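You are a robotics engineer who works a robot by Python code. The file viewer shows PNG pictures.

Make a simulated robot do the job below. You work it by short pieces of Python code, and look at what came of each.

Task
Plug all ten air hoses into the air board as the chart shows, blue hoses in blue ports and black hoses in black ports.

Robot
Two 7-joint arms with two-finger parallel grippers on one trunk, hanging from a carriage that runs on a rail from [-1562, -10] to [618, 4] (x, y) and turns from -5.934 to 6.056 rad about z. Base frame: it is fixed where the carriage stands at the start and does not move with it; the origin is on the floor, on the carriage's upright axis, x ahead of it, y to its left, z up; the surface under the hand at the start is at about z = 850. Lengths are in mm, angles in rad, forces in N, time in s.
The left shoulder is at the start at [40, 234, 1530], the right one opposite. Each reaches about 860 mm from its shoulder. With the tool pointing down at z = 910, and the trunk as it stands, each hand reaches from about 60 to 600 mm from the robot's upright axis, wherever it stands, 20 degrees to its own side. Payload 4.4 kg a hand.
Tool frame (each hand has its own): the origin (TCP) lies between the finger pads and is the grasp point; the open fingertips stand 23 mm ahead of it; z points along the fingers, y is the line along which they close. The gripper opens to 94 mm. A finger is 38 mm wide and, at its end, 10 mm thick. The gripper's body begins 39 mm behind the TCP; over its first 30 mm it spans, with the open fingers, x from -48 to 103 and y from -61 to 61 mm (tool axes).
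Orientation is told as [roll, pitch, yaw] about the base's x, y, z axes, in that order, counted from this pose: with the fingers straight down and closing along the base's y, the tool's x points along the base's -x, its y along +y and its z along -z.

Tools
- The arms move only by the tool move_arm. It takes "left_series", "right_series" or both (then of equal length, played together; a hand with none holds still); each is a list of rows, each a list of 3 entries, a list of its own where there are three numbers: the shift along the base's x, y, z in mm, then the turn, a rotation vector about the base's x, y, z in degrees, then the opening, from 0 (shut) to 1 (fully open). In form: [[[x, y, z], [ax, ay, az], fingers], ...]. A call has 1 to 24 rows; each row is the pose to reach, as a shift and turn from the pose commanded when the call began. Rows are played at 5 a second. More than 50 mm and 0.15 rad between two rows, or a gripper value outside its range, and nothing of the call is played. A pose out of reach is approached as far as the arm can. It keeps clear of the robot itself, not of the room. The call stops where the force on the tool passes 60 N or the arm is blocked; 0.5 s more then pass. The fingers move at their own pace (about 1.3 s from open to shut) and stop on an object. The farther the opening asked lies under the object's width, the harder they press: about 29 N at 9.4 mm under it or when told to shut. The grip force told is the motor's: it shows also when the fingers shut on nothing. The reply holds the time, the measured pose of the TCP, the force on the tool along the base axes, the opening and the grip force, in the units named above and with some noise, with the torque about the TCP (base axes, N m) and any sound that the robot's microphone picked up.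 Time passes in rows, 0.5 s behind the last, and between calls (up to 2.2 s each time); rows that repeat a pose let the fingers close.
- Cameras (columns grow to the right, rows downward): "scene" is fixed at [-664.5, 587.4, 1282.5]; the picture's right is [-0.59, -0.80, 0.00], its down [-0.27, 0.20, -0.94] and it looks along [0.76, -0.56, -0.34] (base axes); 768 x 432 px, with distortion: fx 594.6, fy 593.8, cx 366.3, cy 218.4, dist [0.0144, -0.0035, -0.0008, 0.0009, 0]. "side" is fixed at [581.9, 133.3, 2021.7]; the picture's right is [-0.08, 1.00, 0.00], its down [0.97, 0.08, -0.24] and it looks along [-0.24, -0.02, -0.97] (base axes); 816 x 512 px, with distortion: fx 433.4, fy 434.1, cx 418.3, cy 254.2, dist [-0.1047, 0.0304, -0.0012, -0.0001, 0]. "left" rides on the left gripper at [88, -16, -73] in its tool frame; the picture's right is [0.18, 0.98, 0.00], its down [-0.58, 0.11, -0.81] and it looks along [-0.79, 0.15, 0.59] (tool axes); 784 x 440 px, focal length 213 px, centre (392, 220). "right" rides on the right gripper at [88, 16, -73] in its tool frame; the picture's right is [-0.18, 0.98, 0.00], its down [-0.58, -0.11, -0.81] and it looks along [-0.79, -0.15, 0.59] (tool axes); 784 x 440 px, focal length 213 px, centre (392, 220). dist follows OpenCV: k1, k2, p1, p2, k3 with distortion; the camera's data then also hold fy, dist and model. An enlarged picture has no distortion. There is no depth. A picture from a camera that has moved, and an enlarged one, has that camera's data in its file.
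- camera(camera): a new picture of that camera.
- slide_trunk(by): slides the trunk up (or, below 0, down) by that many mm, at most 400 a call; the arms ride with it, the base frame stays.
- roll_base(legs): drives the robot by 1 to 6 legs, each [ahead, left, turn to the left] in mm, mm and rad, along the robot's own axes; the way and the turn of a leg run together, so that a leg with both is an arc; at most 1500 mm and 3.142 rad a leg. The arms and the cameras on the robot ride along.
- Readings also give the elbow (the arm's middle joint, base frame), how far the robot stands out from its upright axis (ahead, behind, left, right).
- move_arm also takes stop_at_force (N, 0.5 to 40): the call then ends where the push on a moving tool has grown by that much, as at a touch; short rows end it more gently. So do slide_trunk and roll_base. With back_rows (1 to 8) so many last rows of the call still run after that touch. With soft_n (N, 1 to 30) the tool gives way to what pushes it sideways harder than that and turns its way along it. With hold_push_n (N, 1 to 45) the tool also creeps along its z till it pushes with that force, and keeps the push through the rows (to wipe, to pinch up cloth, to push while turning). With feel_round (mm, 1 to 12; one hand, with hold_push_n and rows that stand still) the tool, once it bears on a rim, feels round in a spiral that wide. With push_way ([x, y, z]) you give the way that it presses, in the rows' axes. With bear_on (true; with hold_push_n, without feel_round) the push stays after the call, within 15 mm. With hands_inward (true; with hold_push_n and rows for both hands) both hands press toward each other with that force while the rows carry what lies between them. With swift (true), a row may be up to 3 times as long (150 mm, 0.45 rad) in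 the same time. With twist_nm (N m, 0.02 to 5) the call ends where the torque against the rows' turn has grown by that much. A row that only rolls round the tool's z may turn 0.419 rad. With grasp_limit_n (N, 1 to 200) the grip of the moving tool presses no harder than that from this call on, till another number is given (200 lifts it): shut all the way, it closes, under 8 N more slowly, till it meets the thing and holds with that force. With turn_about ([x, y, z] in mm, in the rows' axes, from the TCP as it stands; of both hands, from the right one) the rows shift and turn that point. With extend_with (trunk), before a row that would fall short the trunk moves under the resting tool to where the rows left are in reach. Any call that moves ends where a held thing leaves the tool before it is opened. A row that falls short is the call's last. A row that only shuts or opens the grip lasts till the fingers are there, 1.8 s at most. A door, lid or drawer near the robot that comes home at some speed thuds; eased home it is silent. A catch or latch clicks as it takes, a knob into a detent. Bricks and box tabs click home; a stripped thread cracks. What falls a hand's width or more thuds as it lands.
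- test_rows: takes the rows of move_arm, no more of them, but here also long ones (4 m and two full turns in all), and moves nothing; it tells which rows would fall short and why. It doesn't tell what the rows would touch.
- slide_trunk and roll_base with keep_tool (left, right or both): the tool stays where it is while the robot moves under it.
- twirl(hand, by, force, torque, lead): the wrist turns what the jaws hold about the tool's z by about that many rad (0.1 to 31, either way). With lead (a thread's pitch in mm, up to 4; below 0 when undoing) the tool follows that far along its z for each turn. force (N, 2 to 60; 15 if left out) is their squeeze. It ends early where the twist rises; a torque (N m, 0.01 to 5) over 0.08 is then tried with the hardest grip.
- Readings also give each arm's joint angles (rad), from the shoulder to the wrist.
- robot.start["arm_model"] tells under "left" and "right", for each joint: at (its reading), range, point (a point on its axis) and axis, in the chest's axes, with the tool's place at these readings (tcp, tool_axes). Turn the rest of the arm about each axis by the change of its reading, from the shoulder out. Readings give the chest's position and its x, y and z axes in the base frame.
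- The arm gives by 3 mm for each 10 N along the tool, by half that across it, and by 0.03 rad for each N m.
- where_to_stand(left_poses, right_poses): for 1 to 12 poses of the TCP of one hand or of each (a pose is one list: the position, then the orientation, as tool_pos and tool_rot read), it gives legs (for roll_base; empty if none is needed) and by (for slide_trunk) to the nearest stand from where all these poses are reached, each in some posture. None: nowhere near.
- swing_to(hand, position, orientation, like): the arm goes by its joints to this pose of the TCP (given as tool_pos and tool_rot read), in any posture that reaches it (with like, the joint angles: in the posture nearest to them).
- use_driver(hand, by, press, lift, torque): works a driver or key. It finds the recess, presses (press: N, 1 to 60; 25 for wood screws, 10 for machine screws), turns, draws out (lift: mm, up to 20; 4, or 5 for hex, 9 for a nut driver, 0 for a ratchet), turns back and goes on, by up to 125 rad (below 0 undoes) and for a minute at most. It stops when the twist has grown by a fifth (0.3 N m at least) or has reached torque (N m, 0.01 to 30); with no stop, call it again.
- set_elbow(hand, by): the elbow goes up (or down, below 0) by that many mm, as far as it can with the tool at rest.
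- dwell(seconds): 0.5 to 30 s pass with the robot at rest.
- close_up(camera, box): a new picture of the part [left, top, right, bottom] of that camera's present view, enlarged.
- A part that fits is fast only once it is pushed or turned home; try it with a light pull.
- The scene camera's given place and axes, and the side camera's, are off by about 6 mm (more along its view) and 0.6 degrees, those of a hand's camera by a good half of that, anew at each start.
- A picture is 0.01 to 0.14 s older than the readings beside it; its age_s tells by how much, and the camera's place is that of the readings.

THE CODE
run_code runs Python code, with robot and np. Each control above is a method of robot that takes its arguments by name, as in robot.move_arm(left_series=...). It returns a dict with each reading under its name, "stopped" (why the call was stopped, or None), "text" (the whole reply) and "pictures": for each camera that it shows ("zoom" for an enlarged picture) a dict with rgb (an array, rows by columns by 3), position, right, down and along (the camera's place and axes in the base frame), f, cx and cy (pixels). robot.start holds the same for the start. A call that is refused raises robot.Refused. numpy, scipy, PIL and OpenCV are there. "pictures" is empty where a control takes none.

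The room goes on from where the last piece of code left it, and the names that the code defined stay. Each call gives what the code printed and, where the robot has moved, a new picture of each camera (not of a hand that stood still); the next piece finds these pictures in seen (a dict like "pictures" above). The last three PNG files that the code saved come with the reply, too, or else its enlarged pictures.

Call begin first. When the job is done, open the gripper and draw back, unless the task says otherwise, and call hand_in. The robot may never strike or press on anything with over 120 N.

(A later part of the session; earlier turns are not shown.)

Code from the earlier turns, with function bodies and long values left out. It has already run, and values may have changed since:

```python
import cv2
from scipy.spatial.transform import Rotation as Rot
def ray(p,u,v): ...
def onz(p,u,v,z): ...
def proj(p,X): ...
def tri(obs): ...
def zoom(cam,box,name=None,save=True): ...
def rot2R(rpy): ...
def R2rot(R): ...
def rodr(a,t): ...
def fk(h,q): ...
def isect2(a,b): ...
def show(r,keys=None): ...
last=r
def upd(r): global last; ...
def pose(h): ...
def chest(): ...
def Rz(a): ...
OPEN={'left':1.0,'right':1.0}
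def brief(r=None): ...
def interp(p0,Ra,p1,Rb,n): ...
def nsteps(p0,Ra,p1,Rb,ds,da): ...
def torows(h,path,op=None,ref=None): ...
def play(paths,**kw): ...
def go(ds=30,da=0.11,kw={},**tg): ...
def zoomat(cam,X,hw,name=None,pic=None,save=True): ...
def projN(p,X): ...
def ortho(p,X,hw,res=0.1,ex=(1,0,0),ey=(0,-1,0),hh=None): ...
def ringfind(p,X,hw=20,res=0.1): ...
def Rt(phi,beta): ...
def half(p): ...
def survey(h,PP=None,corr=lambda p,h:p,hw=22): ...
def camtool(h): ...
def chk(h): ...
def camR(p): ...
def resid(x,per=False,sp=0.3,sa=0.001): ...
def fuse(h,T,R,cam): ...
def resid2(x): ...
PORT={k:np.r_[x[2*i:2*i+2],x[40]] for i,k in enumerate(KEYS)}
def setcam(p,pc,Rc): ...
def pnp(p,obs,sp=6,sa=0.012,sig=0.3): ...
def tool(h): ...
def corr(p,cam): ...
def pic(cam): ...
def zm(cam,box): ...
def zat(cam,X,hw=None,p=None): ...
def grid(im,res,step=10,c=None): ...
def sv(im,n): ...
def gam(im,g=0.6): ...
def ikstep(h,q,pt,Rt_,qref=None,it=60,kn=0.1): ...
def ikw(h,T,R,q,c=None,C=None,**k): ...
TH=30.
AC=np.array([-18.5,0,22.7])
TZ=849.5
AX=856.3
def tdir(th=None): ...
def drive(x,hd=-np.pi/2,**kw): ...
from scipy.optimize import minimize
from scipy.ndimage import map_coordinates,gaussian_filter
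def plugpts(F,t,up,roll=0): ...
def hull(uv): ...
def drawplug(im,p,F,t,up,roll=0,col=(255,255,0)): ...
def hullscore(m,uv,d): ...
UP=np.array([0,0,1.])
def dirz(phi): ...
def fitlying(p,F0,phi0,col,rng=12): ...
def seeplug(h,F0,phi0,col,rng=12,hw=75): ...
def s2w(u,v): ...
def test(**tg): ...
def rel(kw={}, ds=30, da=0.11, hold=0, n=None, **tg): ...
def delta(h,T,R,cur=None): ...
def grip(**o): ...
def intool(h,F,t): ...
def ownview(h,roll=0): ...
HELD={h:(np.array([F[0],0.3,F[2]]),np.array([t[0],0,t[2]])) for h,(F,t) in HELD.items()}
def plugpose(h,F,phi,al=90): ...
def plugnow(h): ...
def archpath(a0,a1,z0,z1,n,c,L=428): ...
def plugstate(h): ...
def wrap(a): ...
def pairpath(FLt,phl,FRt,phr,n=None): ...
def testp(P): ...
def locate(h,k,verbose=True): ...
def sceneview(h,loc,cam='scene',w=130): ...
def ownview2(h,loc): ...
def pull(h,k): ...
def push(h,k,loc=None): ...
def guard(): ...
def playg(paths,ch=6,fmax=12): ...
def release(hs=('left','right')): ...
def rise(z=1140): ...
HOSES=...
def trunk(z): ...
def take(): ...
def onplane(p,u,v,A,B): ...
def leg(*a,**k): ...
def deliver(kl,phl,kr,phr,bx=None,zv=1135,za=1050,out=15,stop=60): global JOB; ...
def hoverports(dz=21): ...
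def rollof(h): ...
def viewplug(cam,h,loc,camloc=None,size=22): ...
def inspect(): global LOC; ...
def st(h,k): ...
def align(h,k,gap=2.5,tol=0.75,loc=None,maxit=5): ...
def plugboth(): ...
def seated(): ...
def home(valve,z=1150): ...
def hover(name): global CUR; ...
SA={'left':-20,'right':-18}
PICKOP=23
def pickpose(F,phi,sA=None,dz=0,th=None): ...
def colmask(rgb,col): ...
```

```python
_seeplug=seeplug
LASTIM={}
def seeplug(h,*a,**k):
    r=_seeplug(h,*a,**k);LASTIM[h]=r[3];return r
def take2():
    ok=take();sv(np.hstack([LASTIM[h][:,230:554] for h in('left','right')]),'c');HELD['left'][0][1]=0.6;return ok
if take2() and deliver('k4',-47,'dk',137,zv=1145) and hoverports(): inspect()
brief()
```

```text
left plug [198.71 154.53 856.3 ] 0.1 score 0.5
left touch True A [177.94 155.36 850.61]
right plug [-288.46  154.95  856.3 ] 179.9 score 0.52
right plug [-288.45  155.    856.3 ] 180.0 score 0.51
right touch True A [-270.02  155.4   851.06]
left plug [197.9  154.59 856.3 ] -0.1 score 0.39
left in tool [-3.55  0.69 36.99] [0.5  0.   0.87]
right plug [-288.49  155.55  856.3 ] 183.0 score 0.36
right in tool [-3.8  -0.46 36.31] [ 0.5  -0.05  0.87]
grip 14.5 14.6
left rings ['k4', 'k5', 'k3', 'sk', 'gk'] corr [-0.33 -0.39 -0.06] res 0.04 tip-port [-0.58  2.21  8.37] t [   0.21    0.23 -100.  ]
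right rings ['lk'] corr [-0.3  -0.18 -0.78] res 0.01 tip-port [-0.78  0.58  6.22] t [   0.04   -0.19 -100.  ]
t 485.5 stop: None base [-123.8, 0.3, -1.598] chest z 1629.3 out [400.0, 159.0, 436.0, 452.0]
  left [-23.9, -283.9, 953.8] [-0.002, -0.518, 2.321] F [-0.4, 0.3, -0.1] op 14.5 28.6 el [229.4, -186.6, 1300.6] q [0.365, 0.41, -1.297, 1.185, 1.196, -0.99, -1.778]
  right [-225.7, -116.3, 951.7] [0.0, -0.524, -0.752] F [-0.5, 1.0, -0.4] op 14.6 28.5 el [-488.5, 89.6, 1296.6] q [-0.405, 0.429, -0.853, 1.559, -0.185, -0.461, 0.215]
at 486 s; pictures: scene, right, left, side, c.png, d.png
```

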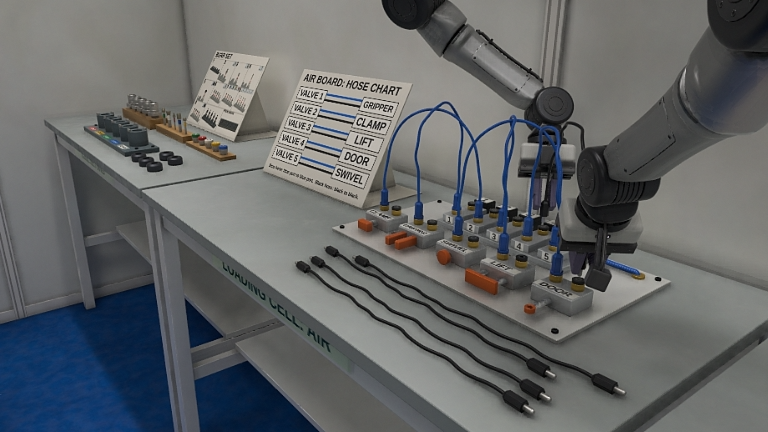

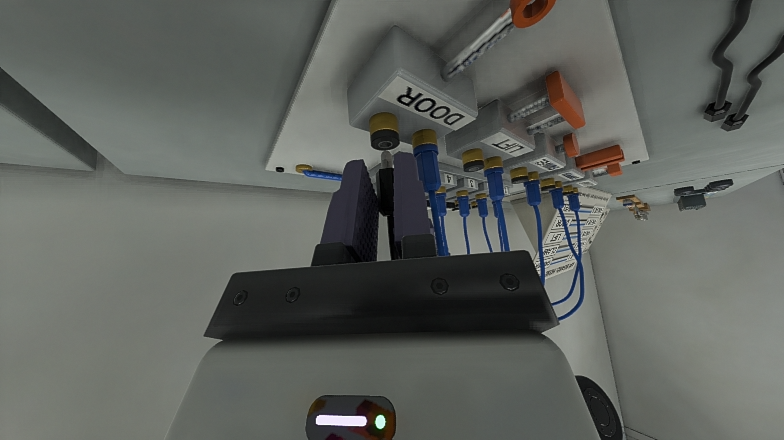

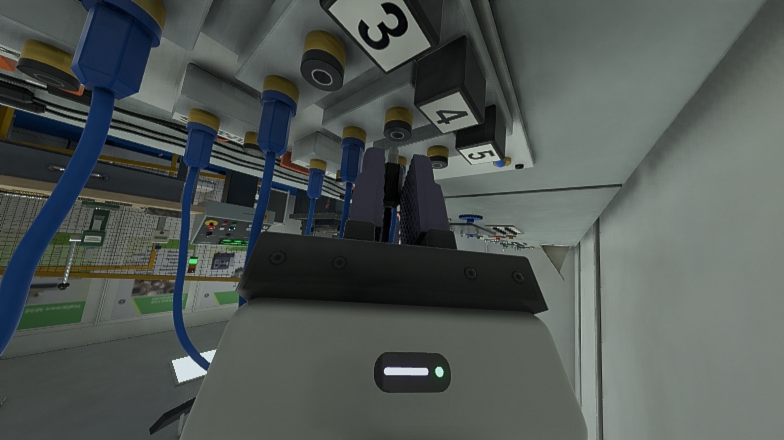

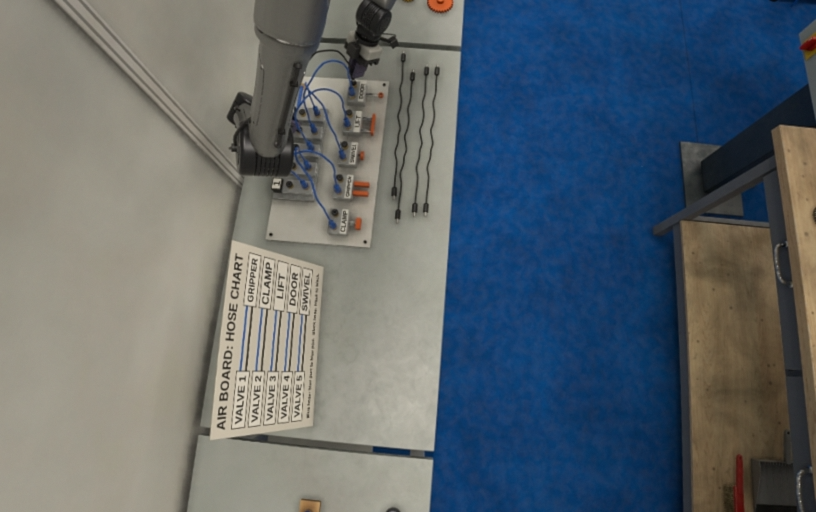

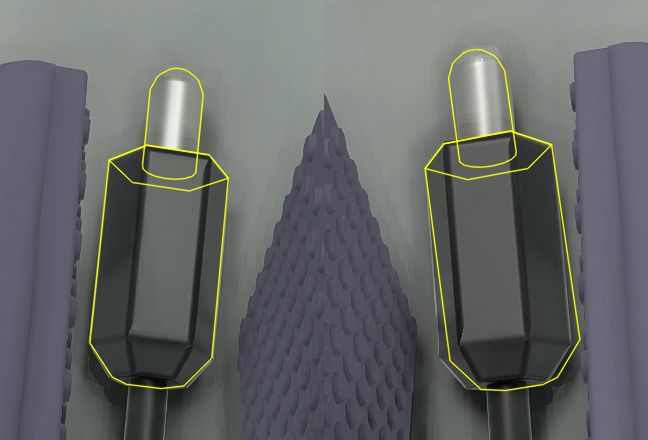

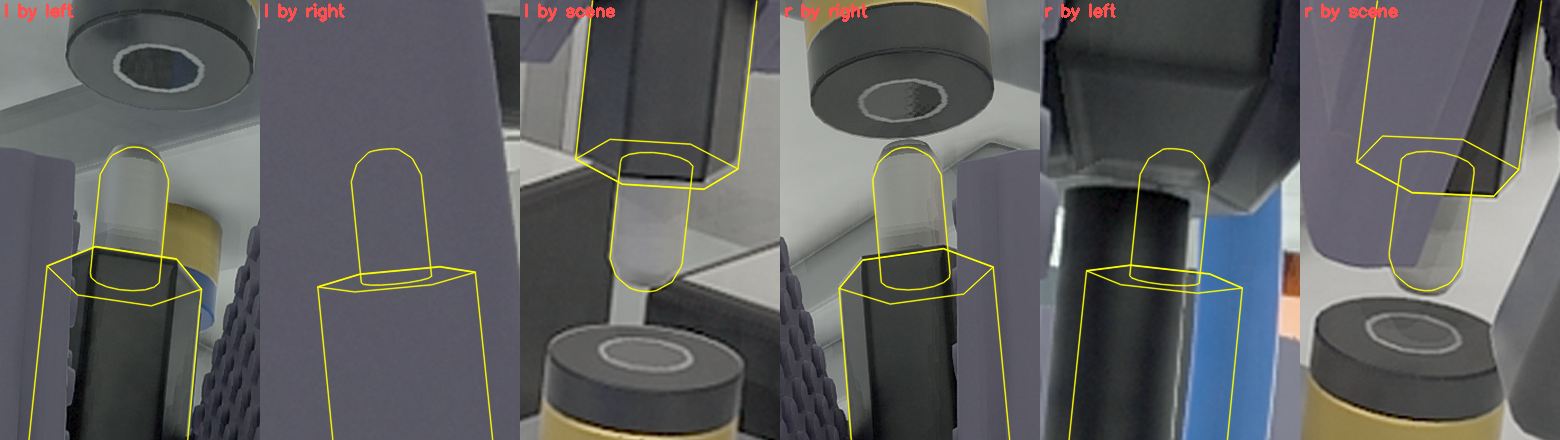

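```python
def ringfind(p,X,hw=20,res=0.1):
    im=ortho(p,X,hw,res);g=im.min(2).astype(np.float32)
    k=int(2.0/res)|1;th=np.minimum(cv2.morphologyEx(cv2.GaussianBlur(g,(0,0),1.2),cv2.MORPH_TOPHAT,cv2.getStructuringElement(cv2.MORPH_ELLIPSE,(k,k))),25)
    best=None
    for src in(g,th):
      for r0 in(4.15,4.35):
        n=int(7/res);yy,xx=np.mgrid[-n:n+1,-n:n+1]*res;rr=np.hypot(xx,yy)
        T=np.exp(-((rr-r0)/0.5)**2).astype(np.float32)
        m=cv2.matchTemplate(src,T,cv2.TM_CCOEFF_NORMED);_,s,_,l=cv2.minMaxLoc(m)
        if best is None or s>best[0]: best=(s,l,r0,n)
    s,l,r0,n=best;c=np.array(l)+n
    return np.array(X,float)+[(c[0]*res-hw),-(c[1]*res-hw),0],s,r0,im
def seeplug(h,F0,phi0,col,rng=12,hw=75):
    F,ph,s,im=_seeplug(h,F0,phi0,col,rng,hw);LASTIM[h]=im
    if col=='k' and rng<=2: ph=phi0
    return F,ph,s,im
HELD['left'][0][1]=0.45
L1=locate('right','dk');L2=locate('left','k4')
if plugboth():
    release();rise(1150);seated()
brief()
```

```text
right rings ['dk', 'lk'] corr [-0.54  0.02 -0.74] res 0.01 tip-port [-1.01  0.78  6.26] t [   0.06   -0.18 -100.  ]
left rings ['k4', 'k5', 'k3', 'sk', 'gk'] corr [-0.38 -0.31 -0.11] res 0.09 tip-port [-0.51  2.39  8.32] t [   0.22    0.24 -100.  ]
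   left aligned 2 [0.59 0.12 2.78]
   left k4 F-port [-0.67 -0.45  4.76] force [-2.2, 1.0, 1.2] op 14.5 | stopped in row 13  []
   left k4 F-port [-0.84 -0.08 -1.56] force [-0.1, 0.5, 0.9] op 14.5 | stopped in row 17  ['heard: snap']
   left k4 F-port [-0.78 -0.48 -1.21] force [-0.1, 0.4, -1.0] op 14.5 | stopped in row 4 ( []
   right aligned 4 [0.52 0.11 2.81]
   right dk F-port [-0.59 -0.14  4.98] force [0.1, -0.1, -1.4] op 14.6 | stopped in row 15  []
   right dk F-port [-0.03 -0.4   0.58] force [-2.5, 0.8, 0.5] op 14.6 | stopped in row 18  ['heard: snap']
   right dk F-port [-0.03 -0.41  0.59] force [-0.6, -0.8, -1.5] op 14.6 | stopped in row 5 ( []
t 514.5 stop: None base [-123.8, 0.3, -1.598] chest z 1627.7 out [424.0, 199.0, 533.0, 539.0]
  left [-8.3, -306.4, 1179.6] [0.0, -0.521, 2.315] F [-0.3, -0.2, -0.1] op 21.9 0.1 el [328.5, -212.6, 1371.1] q [0.515, 0.712, -1.194, 1.943, 1.241, -1.344, -1.339]
  right [-246.8, -97.0, 1179.4] [-0.004, -0.526, -0.751] F [-0.6, 0.0, -0.1] op 21.8 0.1 el [-572.1, 137.0, 1374.6] q [-0.646, 0.696, -0.801, 2.41, -0.178, -0.986, 0.201]
  >> ["left joints allow a turn about the tool's z of: [1.745, -4.712]", "right joints allow a turn about the tool's z of: [2.618, -4.538]"]
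at 515 s; pictures: scene, right, left, side, e.png
```

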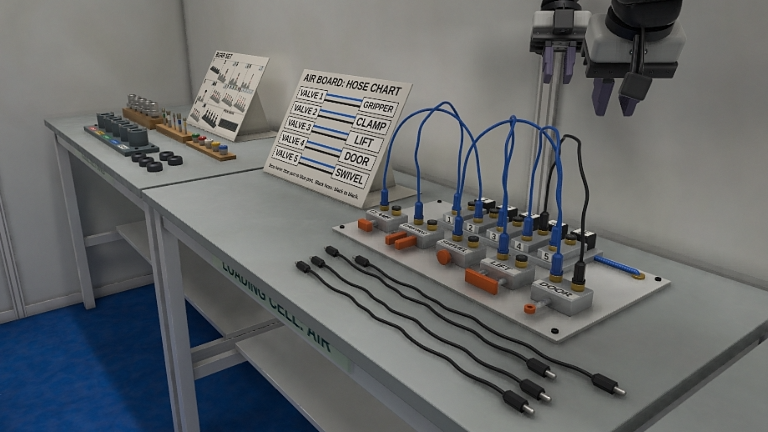

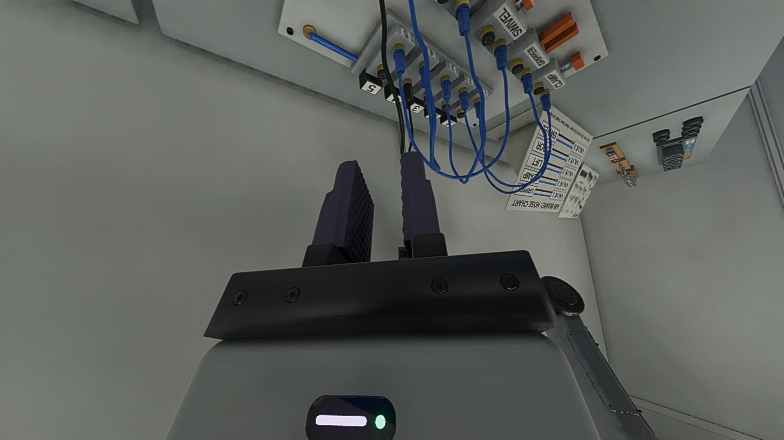

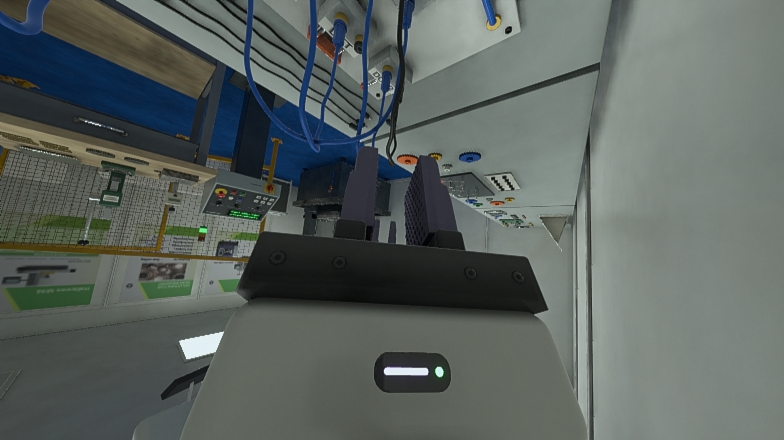

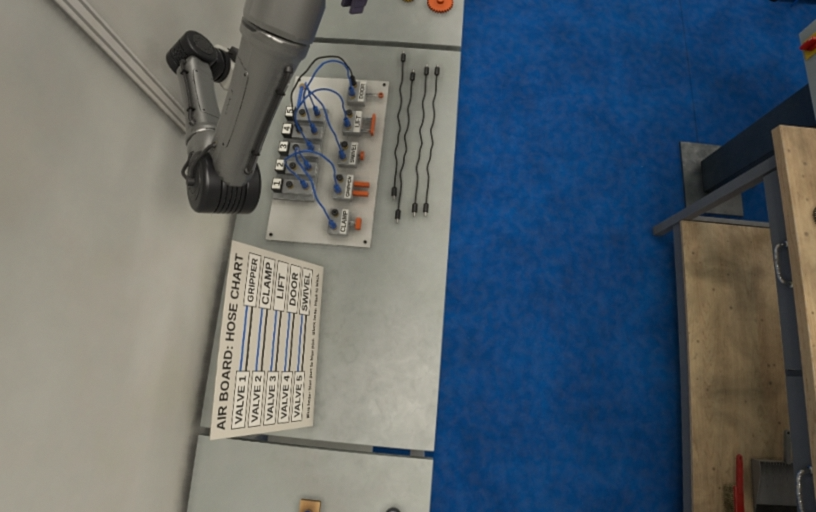

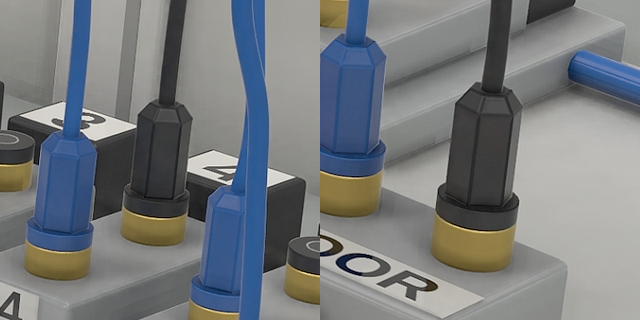

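```python
import inspect as _i
def take():
    col=CUR['col'];OPEN['left']=OPEN['right']=PICKOP/94
    rel(**{h:delta(h,*pickpose(*CUR[h],dz=16)) for h in('left','right')},ds=6,hold=2)
    for h in('left','right'):
        for it in range(3):
            F,ph,s,im=seeplug(h,*CUR[h],col,2);CUR[h]=(F,ph)
            d,dR=delta(h,*pickpose(F,ph))
            if np.hypot(*d[:2])<=1.8 or it==2: break
            rel(**{h:([d[0],d[1],0],dR)},hold=2)
        w=np.degrees(Rot.from_matrix(dR).as_rotvec());n=int(-d[2])
        zs=list(np.linspace(0,-(n-6),5)[1:])+[-(n-6)-i for i in range(1,12)]
        rows=[[[d[0]*min(1,(i+1)/2),d[1]*min(1,(i+1)/2),float(z)],(w*min(1,(i+1)/2)).tolist(),OPEN[h]] for i,z in enumerate(zs)]
        upd(robot.move_arm(**{h+'_series':rows},stop_at_force=3));T,R=tool(h);A=T+R@AC
        print(h,'touch',bool(last['stopped']),'A',A)
        if not last['stopped'] or A[2]>852.2: print('BAD TOUCH');return False
    return take_b()
def take_b():
    col=CUR['col'];upd(robot.dwell(seconds=0.5))
    for h in('left','right'):
        F,ph,s,im=seeplug(h,*CUR[h],col,2);CUR[h]=(F,ph)
        T,R=tool(h);T=T+[0,0,0.7*(850.3-(T+R@AC)[2])]
        Fh,t=R.T@(F-T),R.T@dirz(ph);print(h,'in tool',Fh,t,'sA',round((AC-Fh)@t,1))
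        HELD[h]=(np.array([Fh[0],0.45 if h=='left' else 0.3,Fh[2]]),np.array([t[0],0,t[2]])/np.hypot(t[0],t[2]))
    sv(np.hstack([LASTIM[h][:,230:554] for h in('left','right')]),'c')
    grip(left=0,right=0);print('grip',last['left_opening'],last['right_opening'])
    if not all(12<last[h+'_opening']<16 for h in('left','right')): return False
    rel(left=([0,0,25],None),right=([0,0,25],None),ds=6)
    c=(CUR['left'][0]+CUR['right'][0])/2
    a,b=plugnow('left')[0],plugnow('right')[0];ang=np.degrees(np.arctan2(*(a-b)[1::-1]));L=np.linalg.norm(a-b)-58
    P={'left':[],'right':[]};n=18
    for s in np.arange(1,n+1)/n:
        al=90*s;r_=np.radians(al);hc=L*np.sin(r_)/r_/2+28*np.cos(r_);z=881+(945-881)*min(1,2*s);cy=c[1]+(max(c[1],110)-c[1])*s
        for h,sg,ph in(('left',1,0),('right',-1,180)):
            P[h].append(plugpose(h,np.array([c[0],cy,z])+sg*hc*dirz(ang*(1-s)),ph+wrap(CUR[h][1]-ph)*(1-s),al))
    if not playg(P,ch=9): return False
    trunk(1629);return True
SA={'left':-18,'right':-20};PICKOP=22.5
if home('left') and hover('K4') and take() and deliver('ck',88,'k2',222,zv=1145) and hoverports(): inspect()
brief()
```

```text
left plug [170.11 118.63 856.3 ] 0.3 score 0.53
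right plug [-316.35  115.74  856.3 ] 180.2 score 0.5
q [-0.616, 0.105, -0.829, 1.093, -0.862, -1.709, -0.173] [-0.525, 0.202, -1.042, 1.134, -0.689, -1.796, -0.133]
left plug [169.9 118.7 856.3] 0.7 score 0.44
left touch True A [152.39 117.76 850.29]
right plug [-317.29  115.6   856.3 ] 180.2 score 0.46
right touch True A [-296.49  115.84  850.83]
left plug [170.31 119.38 856.3 ] 0.2 score 0.44
left in tool [-4.2  -1.37 35.46] [0.5  0.   0.87] sA -18.2
right plug [-317.08  115.86  856.3 ] 181.2 score 0.4
right in tool [-3.25  0.02 37.6 ] [0.5  0.   0.87] sA -20.5
grip 14.4 15.0
left rings ['ck', 'gk', 'sk'] corr [ 0.08 -0.59 -0.13] res 0.02 tip-port [-1.64 -0.17  8.96] t [  -0.09   -0.16 -100.  ]
right rings ['k2', 'k3', 'sk'] corr [0.25 0.16 0.18] res 0.02 tip-port [-0.79 -0.53  6.13] t [  -0.19    0.44 -100.  ]
t 559.3 stop: None base [135.9, 4.5, -1.596] chest z 1629.4 out [406.0, 227.0, 336.0, 408.0]
  left [205.5, -106.7, 952.0] [0.0, -0.523, -1.604] F [0.4, 0.1, -0.4] op 14.4 29.6 el [401.5, 133.4, 1299.7] q [-0.574, 0.12, -0.656, 1.48, -0.916, -0.675, 1.215]
  right [61.0, -284.2, 951.2] [0.006, -0.521, 0.731] F [0.5, 0.7, -0.6] op 15.0 29.1 el [-199.3, -185.5, 1299.6] q [0.419, 0.34, -1.382, 1.129, 1.234, -0.937, -1.705]
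at 559 s; pictures: scene, right, left, side, c.png, d.png
```

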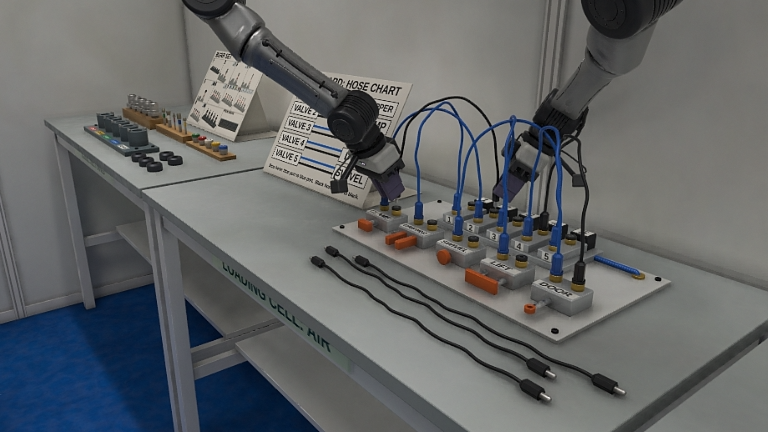

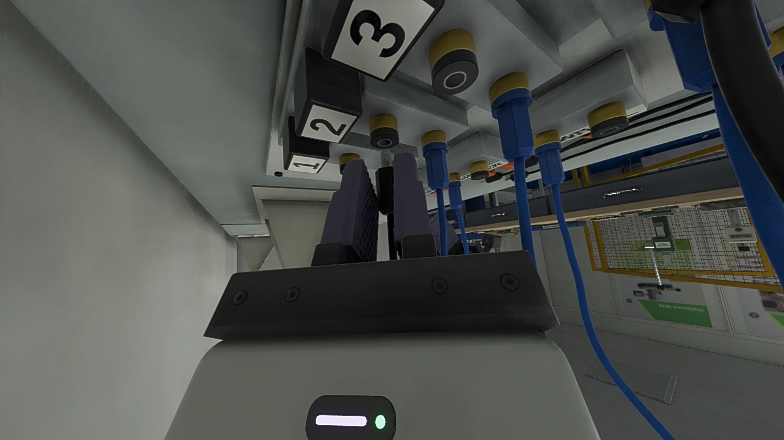

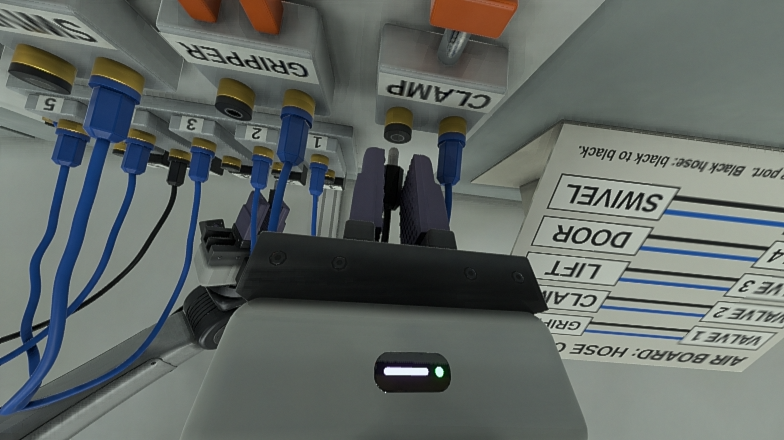

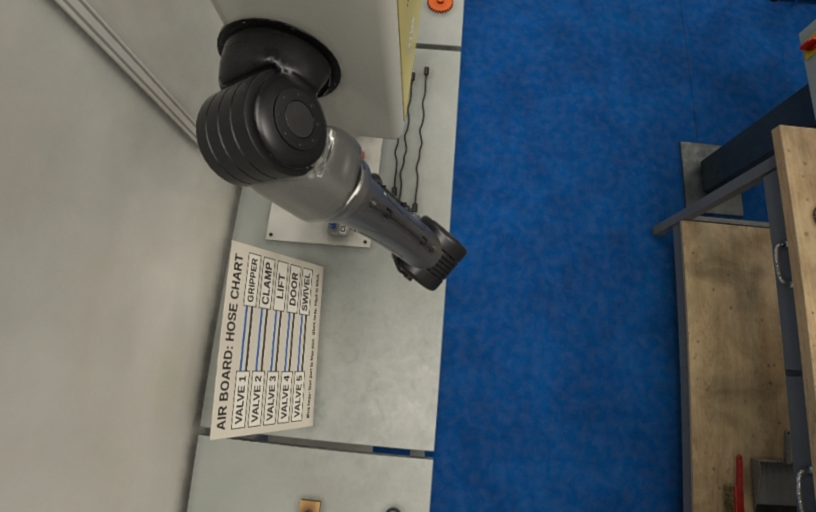

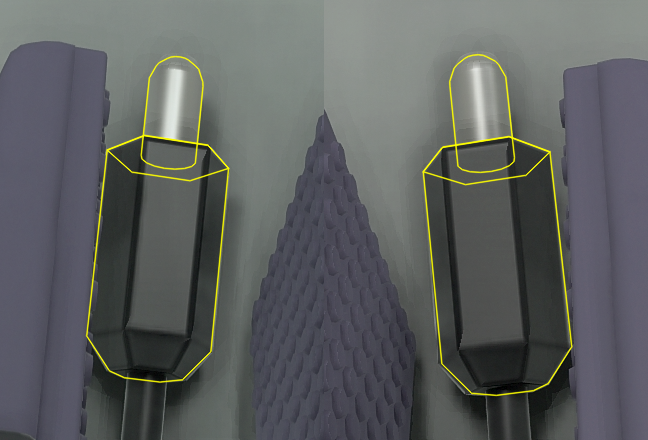

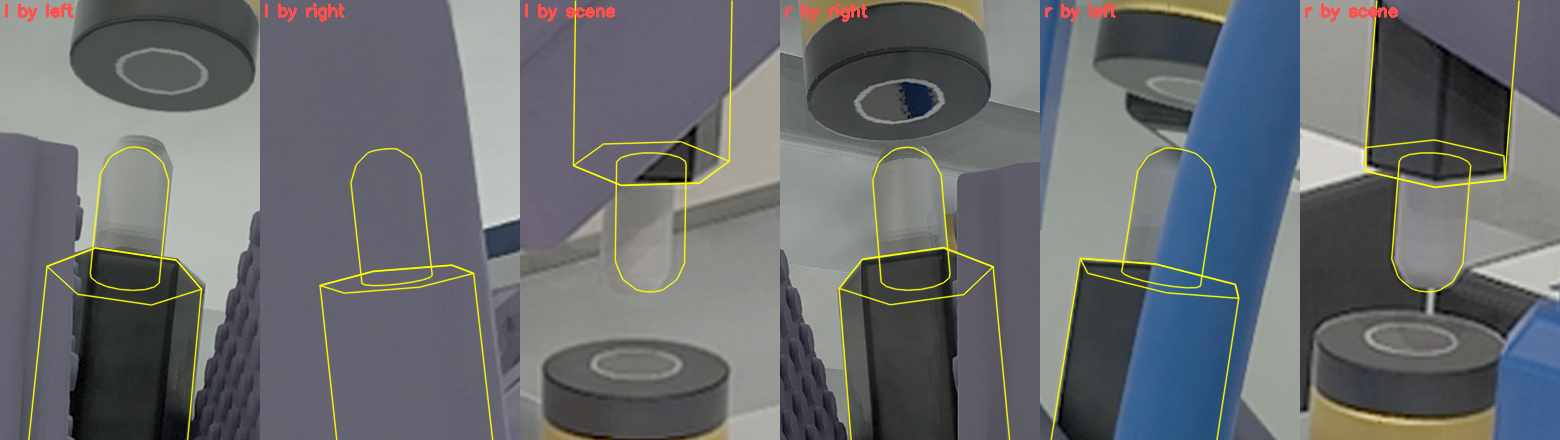

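```python
def pivot(h,deg):
    F,t=HELD[h];c=F-19*t;th=np.arctan2(t[0],t[2])+np.radians(deg);t2=np.array([np.sin(th),0,np.cos(th)]);HELD[h]=(c+19*t2,t2)
pivot('left',3.2)
go(left=plugpose('left',PORT['ck']+[0,0,19],88),ds=3,da=0.03);upd(robot.dwell(seconds=0.5));inspect()
```

```text
left rings ['ck', 'gk', 'sk'] corr [-0.35  0.09  0.22] res 0.04 tip-port [ 0.2  -0.98  6.66] t [  -0.39   -0.23 -100.  ]
right rings ['k2', 'k3', 'sk'] corr [0.18 0.09 0.26] res 0.04 tip-port [-0.96 -0.68  6.24] t [  -0.25    0.35 -100.  ]
at 561 s; pictures: scene, left, side, d.png
```

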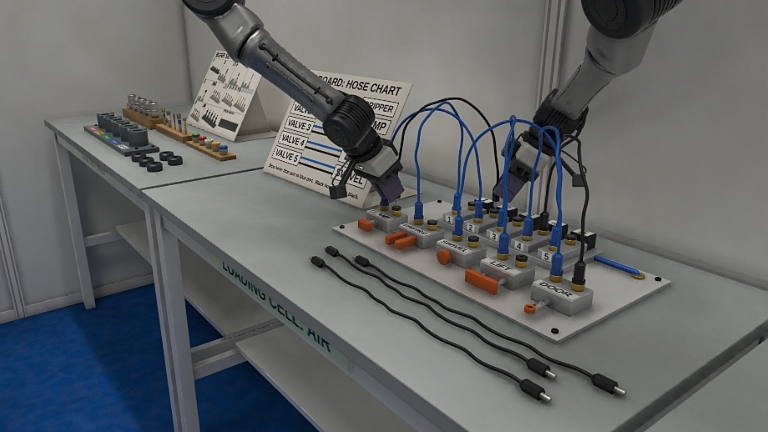

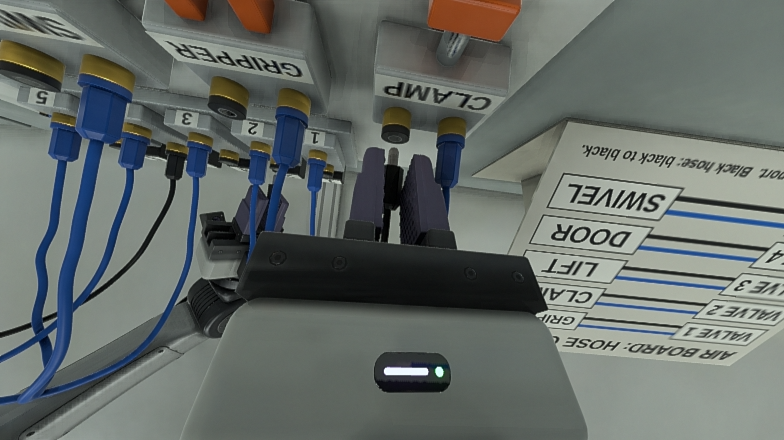

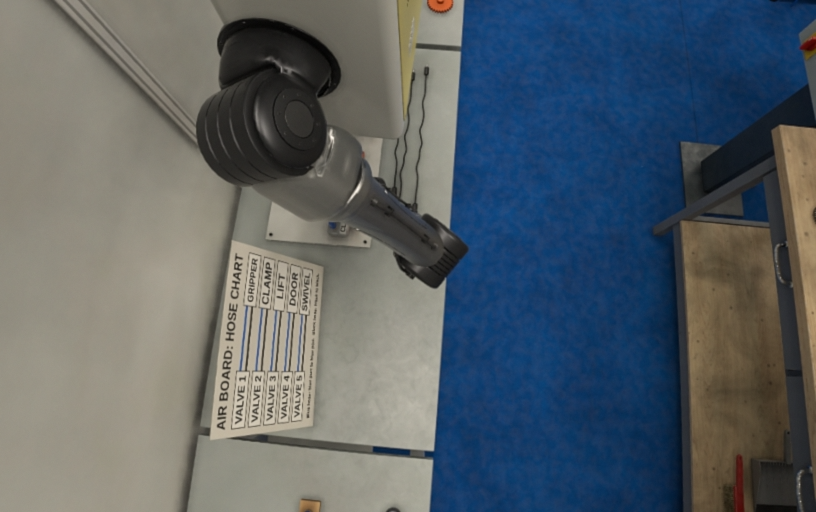

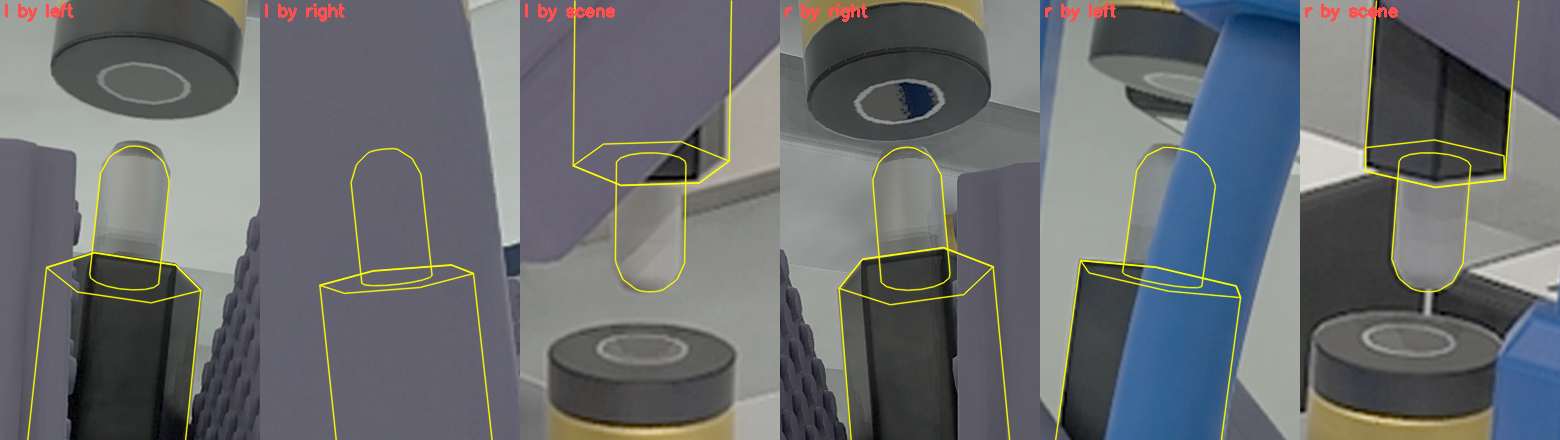

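```python
pivot('left',0.6)
if plugboth():
    release();rise(1150);seated()
brief()
```

```text
left aligned 2 [ 0.52 -0.11  1.4 ]
   left ck F-port [ 0.81 -0.43  5.07] force [1.8, 0.2, -3.3] op 14.4 | stopped in row 15  []
   left ck F-port [ 0.02 -1.08 -0.33] force [2.4, -0.2, -0.5] op 14.4 | stopped in row 18  ['heard: snap']
   left ck F-port [-0.27 -0.77 -0.22] force [1.9, -1.6, -1.2] op 14.4 | stopped in row 4 ( []
   right aligned 1 [0.47 0.23 2.68]
   right k2 F-port [-0.31  0.61  5.15] force [-0.1, 0.8, 0.1] op 15.0 | stopped in row 15  []
   right k2 F-port [-0.06 -0.41 -0.08] force [-0.4, 1.0, 0.8] op 15.0 | stopped in row 17  ['heard: snap']
   right k2 F-port [ 0.27  0.55 -0.07] force [-0.6, 0.4, -0.4] op 15.0 | stopped in row 4 ( []
t 587.8 stop: None base [135.9, 4.5, -1.596] chest z 1629.0 out [424.0, 321.0, 379.0, 513.0]
  left [211.4, -80.7, 1178.2] [-0.003, -0.59, -1.604] F [0.3, 0.3, -0.4] op 21.8 0.0 el [441.8, 233.9, 1387.5] q [-0.916, 0.232, -0.752, 2.265, -0.906, -1.012, 0.878]
  right [38.5, -301.4, 1178.7] [0.001, -0.518, 0.736] F [0.7, 0.3, 0.1] op 21.8 0.0 el [-309.7, -209.6, 1371.1] q [0.585, 0.656, -1.288, 1.923, 1.23, -1.29, -1.234]
  >> ["left joints allow a turn about the tool's z of: [4.887, -2.443]", "right joints allow a turn about the tool's z of: [4.712, -1.745]"]
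at 588 s; pictures: scene, right, left, side, e.png
```

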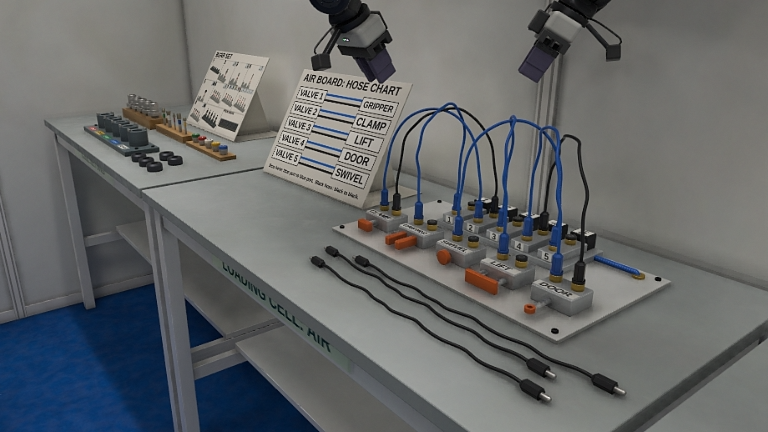

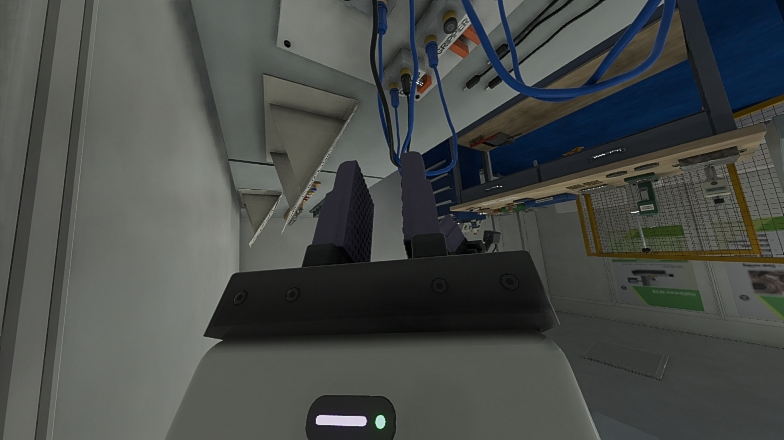

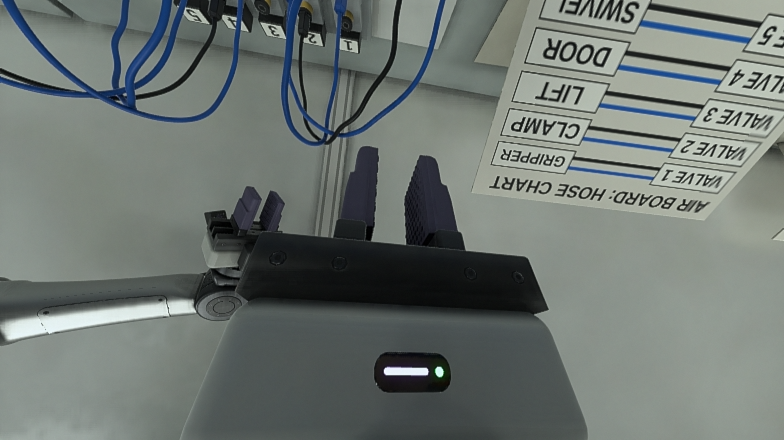

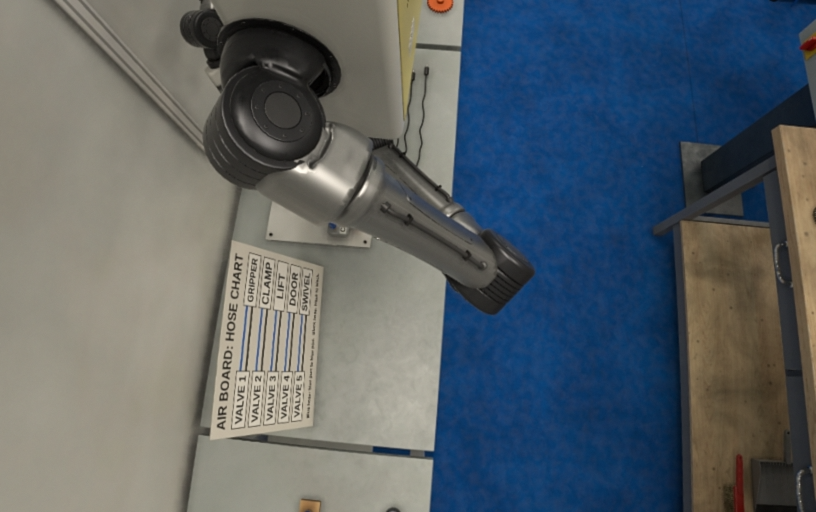

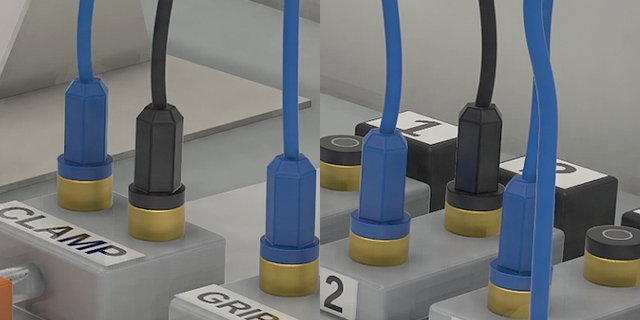

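```python
def release(hs=('left','right'),off=26):
    grip(**{h:21/94 for h in hs})
    g={h:dirz(plugstate(h)[1]) for h in hs}
    rel(**{h:(g[h]*(off if h==JOB['valve'] else 26)+[0,0,16],None) for h in hs},ds=5)
SA={'left':-20,'right':-18};PICKOP=24
if home('right') and hover('K3') and take() and deliver('k3',-84,'lk',100,bx=-55,zv=1145,out=8) and hoverports(): inspect()
brief()
```

```text
left plug [168.32  87.35 856.3 ] 0.4 score 0.33
right plug [-313.94   82.28  856.3 ] 180.6 score 0.57
q [-0.346, 0.241, -1.311, 1.117, -0.351, -1.88, 0.017] [-0.49, 0.183, -0.993, 1.141, -0.71, -1.789, -0.204]
t 603.3 stop: None base [-72.5, -1.3, -1.601] chest z 1580.3 out [275.0, 198.0, 374.0, 361.0]
  left [143.0, 86.9, 907.1] [-0.001, 1.048, -3.14] F [-1.2, -0.6, 0.6] op 35.5 0.0 el [223.5, 69.9, 1231.6] q [-0.346, 0.241, -1.311, 1.117, -0.351, -1.88, 0.017]
  right [-283.5, 80.6, 911.5] [-0.001, 1.043, 0.002] F [-0.2, 0.2, 0.2] op 35.9 0.1 el [-346.0, 129.0, 1244.7] q [-0.49, 0.183, -0.993, 1.141, -0.71, -1.789, -0.204]
at 603 s; pictures: scene, right, left, side, c.png
```

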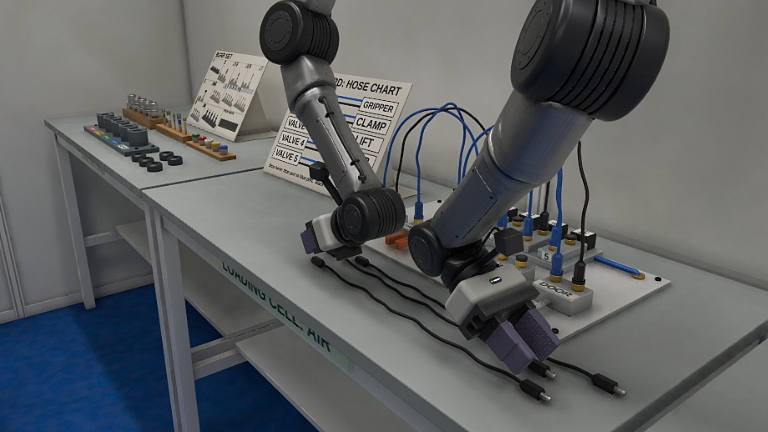

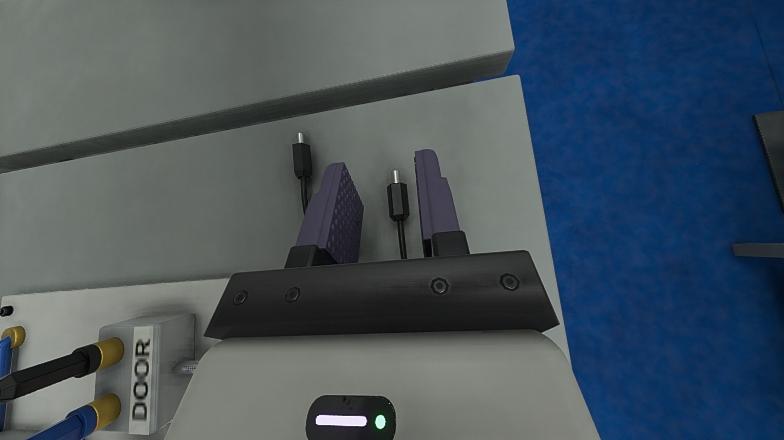

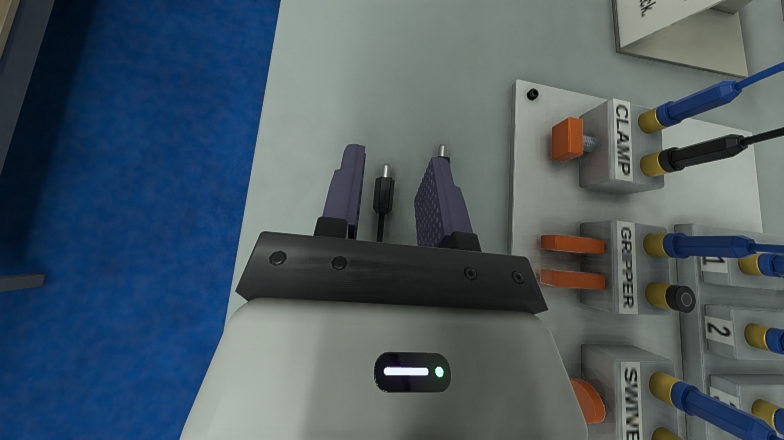

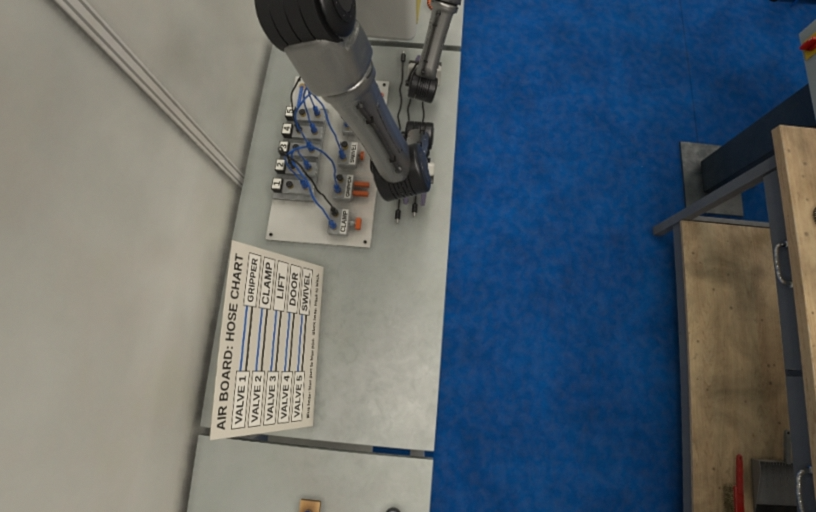

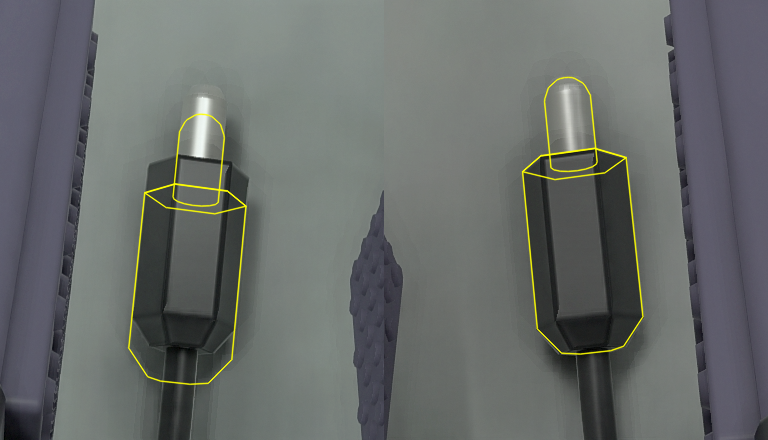

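```python
_fitmask=fitlying
def outline(p,F,phi):
    H=hull(projN(p,plugpts(F,dirz(phi),UP)[0]));c=H.mean(0);P=[];N=[]
    for a,b in zip(H,np.roll(H,-1,0)):
        l=np.linalg.norm(b-a)
        if l<1e-6: continue
        n=np.array([(b-a)[1],-(b-a)[0]])/l
        if n@(a-c)<0: n=-n
        m=8;P+=list(a+(b-a)*((np.arange(m)+.5)/m)[:,None]);N+=[np.r_[n,np.sqrt(l)]]*m
    N=np.array(N);return np.array(P),N[:,:2],N[:,2]/N[:,2].sum()
def fitlying(p,F0,phi0,col,rng=12):
    if col=='b': return _fitmask(p,F0,phi0,col,rng)
    F0=np.r_[F0[:2],AX];sc_=p['f']/((F0-p['position'])@p['along']);g=np.log(p['rgb'].astype(np.float32).mean(2)+8)
    def f(x,mm,d):
        P,N,w=outline(p,F0+[x[0],x[1],0],phi0+x[2])
        v=map_coordinates(mm,(P+d*N).T[::-1],order=1,mode='nearest')-map_coordinates(mm,(P-d*N).T[::-1],order=1,mode='nearest')
        return -(w*np.tanh(v/0.45)).sum()
    m1=gaussian_filter(g,0.3*sc_);m2=gaussian_filter(g,0.12*sc_);gr=np.arange(-rng,rng+.1,0.67)
    cands=sorted(((f([a,b,0],m1,0.55*sc_),a,b) for a in gr for b in gr))[:3];best=None
    for _,a,b in cands:
        x=np.array([a,b,0.])
        for mm,d,st_ in((m1,0.55*sc_,0.5),(m2,0.25*sc_,0.2)):
            s=minimize(f,x,args=(mm,d),method='Nelder-Mead',options=dict(initial_simplex=np.vstack([x,x+np.diag([st_,st_,3*st_])]),xatol=.02,fatol=1e-4));x=s.x
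        if best is None or s.fun<best.fun: best=s
    x=best.x;return F0+[x[0],x[1],0],phi0+x[2],-best.fun
a,b=[np.array(v,float) for v in HOSES['K3']]
FL,phL,s1,i1=seeplug('left',a,0,'k',8);FR,phR,s2,i2=seeplug('right',b,180,'k',8)
CUR=dict(left=(FL,phL),right=(FR,phR),col='k');sv(np.hstack([i[:,200:584] for i in(i1,i2)]),'c')
```

```text
left plug [173.02  87.39 856.3 ] 0.5 score 0.7
right plug [-313.95   82.37  856.3 ] 180.3 score 0.78
at 603 s; pictures: c.png
```

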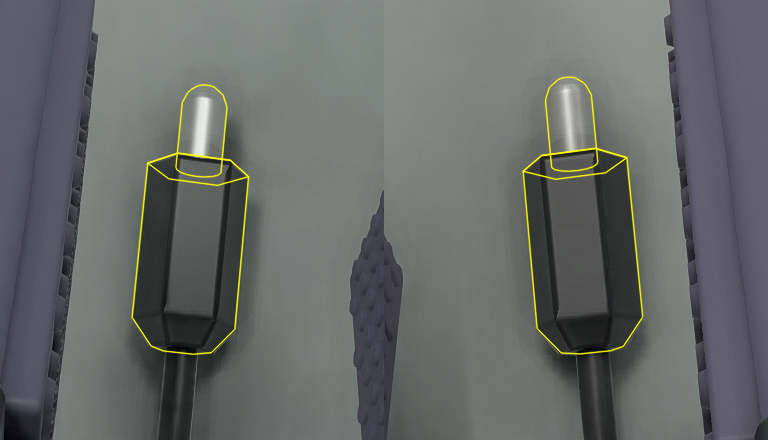

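```python
upd(robot.set_elbow(hand='left',by=16));print(last['left_elbow'],last['left_joint angles'])
if take() and deliver('k3',-84,'lk',100,bx=-55,zv=1145,out=8) and hoverports(): inspect()
brief()
```

```text
[208.9, 108.2, 1242.8] [-0.471, 0.192, -1.051, 1.119, -0.609, -1.812, -0.122]
left plug [174.    86.58 856.3 ] 0.6 score 0.67
left touch True A [154.6  87.  849.8]
right plug [-314.73   81.64  856.3 ] 180.4 score 0.6
right touch True A [-296.85   81.74  850.59]
left plug [173.72  87.4  856.3 ] 0.7 score 0.7
left in tool [-4.21 -0.12 35.81] [0.5  0.   0.87] sA -18.5
right plug [-315.03   82.16  856.3 ] 180.1 score 0.61
right in tool [-4.3   0.4  35.51] [ 0.5  -0.    0.87] sA -18.2
grip 14.6 14.6
left rings ['k3', 'k1', 'k5'] corr [-0.2  -0.21 -0.39] res 0.02 tip-port [-2.53 -2.11  6.71] t [   0.2    -0.79 -100.  ]
right rings ['lk', 'sk', 'gk'] corr [-0.3   1.37  0.64] res 0.06 tip-port [-0.37  1.61  8.75] t [  -0.29    0.22 -100.  ]
t 633.2 stop: None base [-55.1, -0.3, -1.595] chest z 1629.9 out [436.0, 250.0, 362.0, 298.0]
  left [19.4, -293.2, 949.9] [-0.001, -0.514, 1.674] F [-0.7, -0.6, -1.0] op 13.9 28.7 el [229.4, -240.1, 1310.6] q [0.545, 0.234, -1.56, 0.984, 1.243, -1.164, -2.229]
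  right [-108.6, -109.4, 951.6] [-0.005, -0.52, -1.396] F [-0.1, -0.2, -0.3] op 14.6 28.6 el [-225.5, 176.6, 1323.3] q [-0.688, -0.126, -0.328, 1.47, -0.737, -0.386, 0.534]
at 633 s; pictures: scene, right, left, side, c.png, d.png
```

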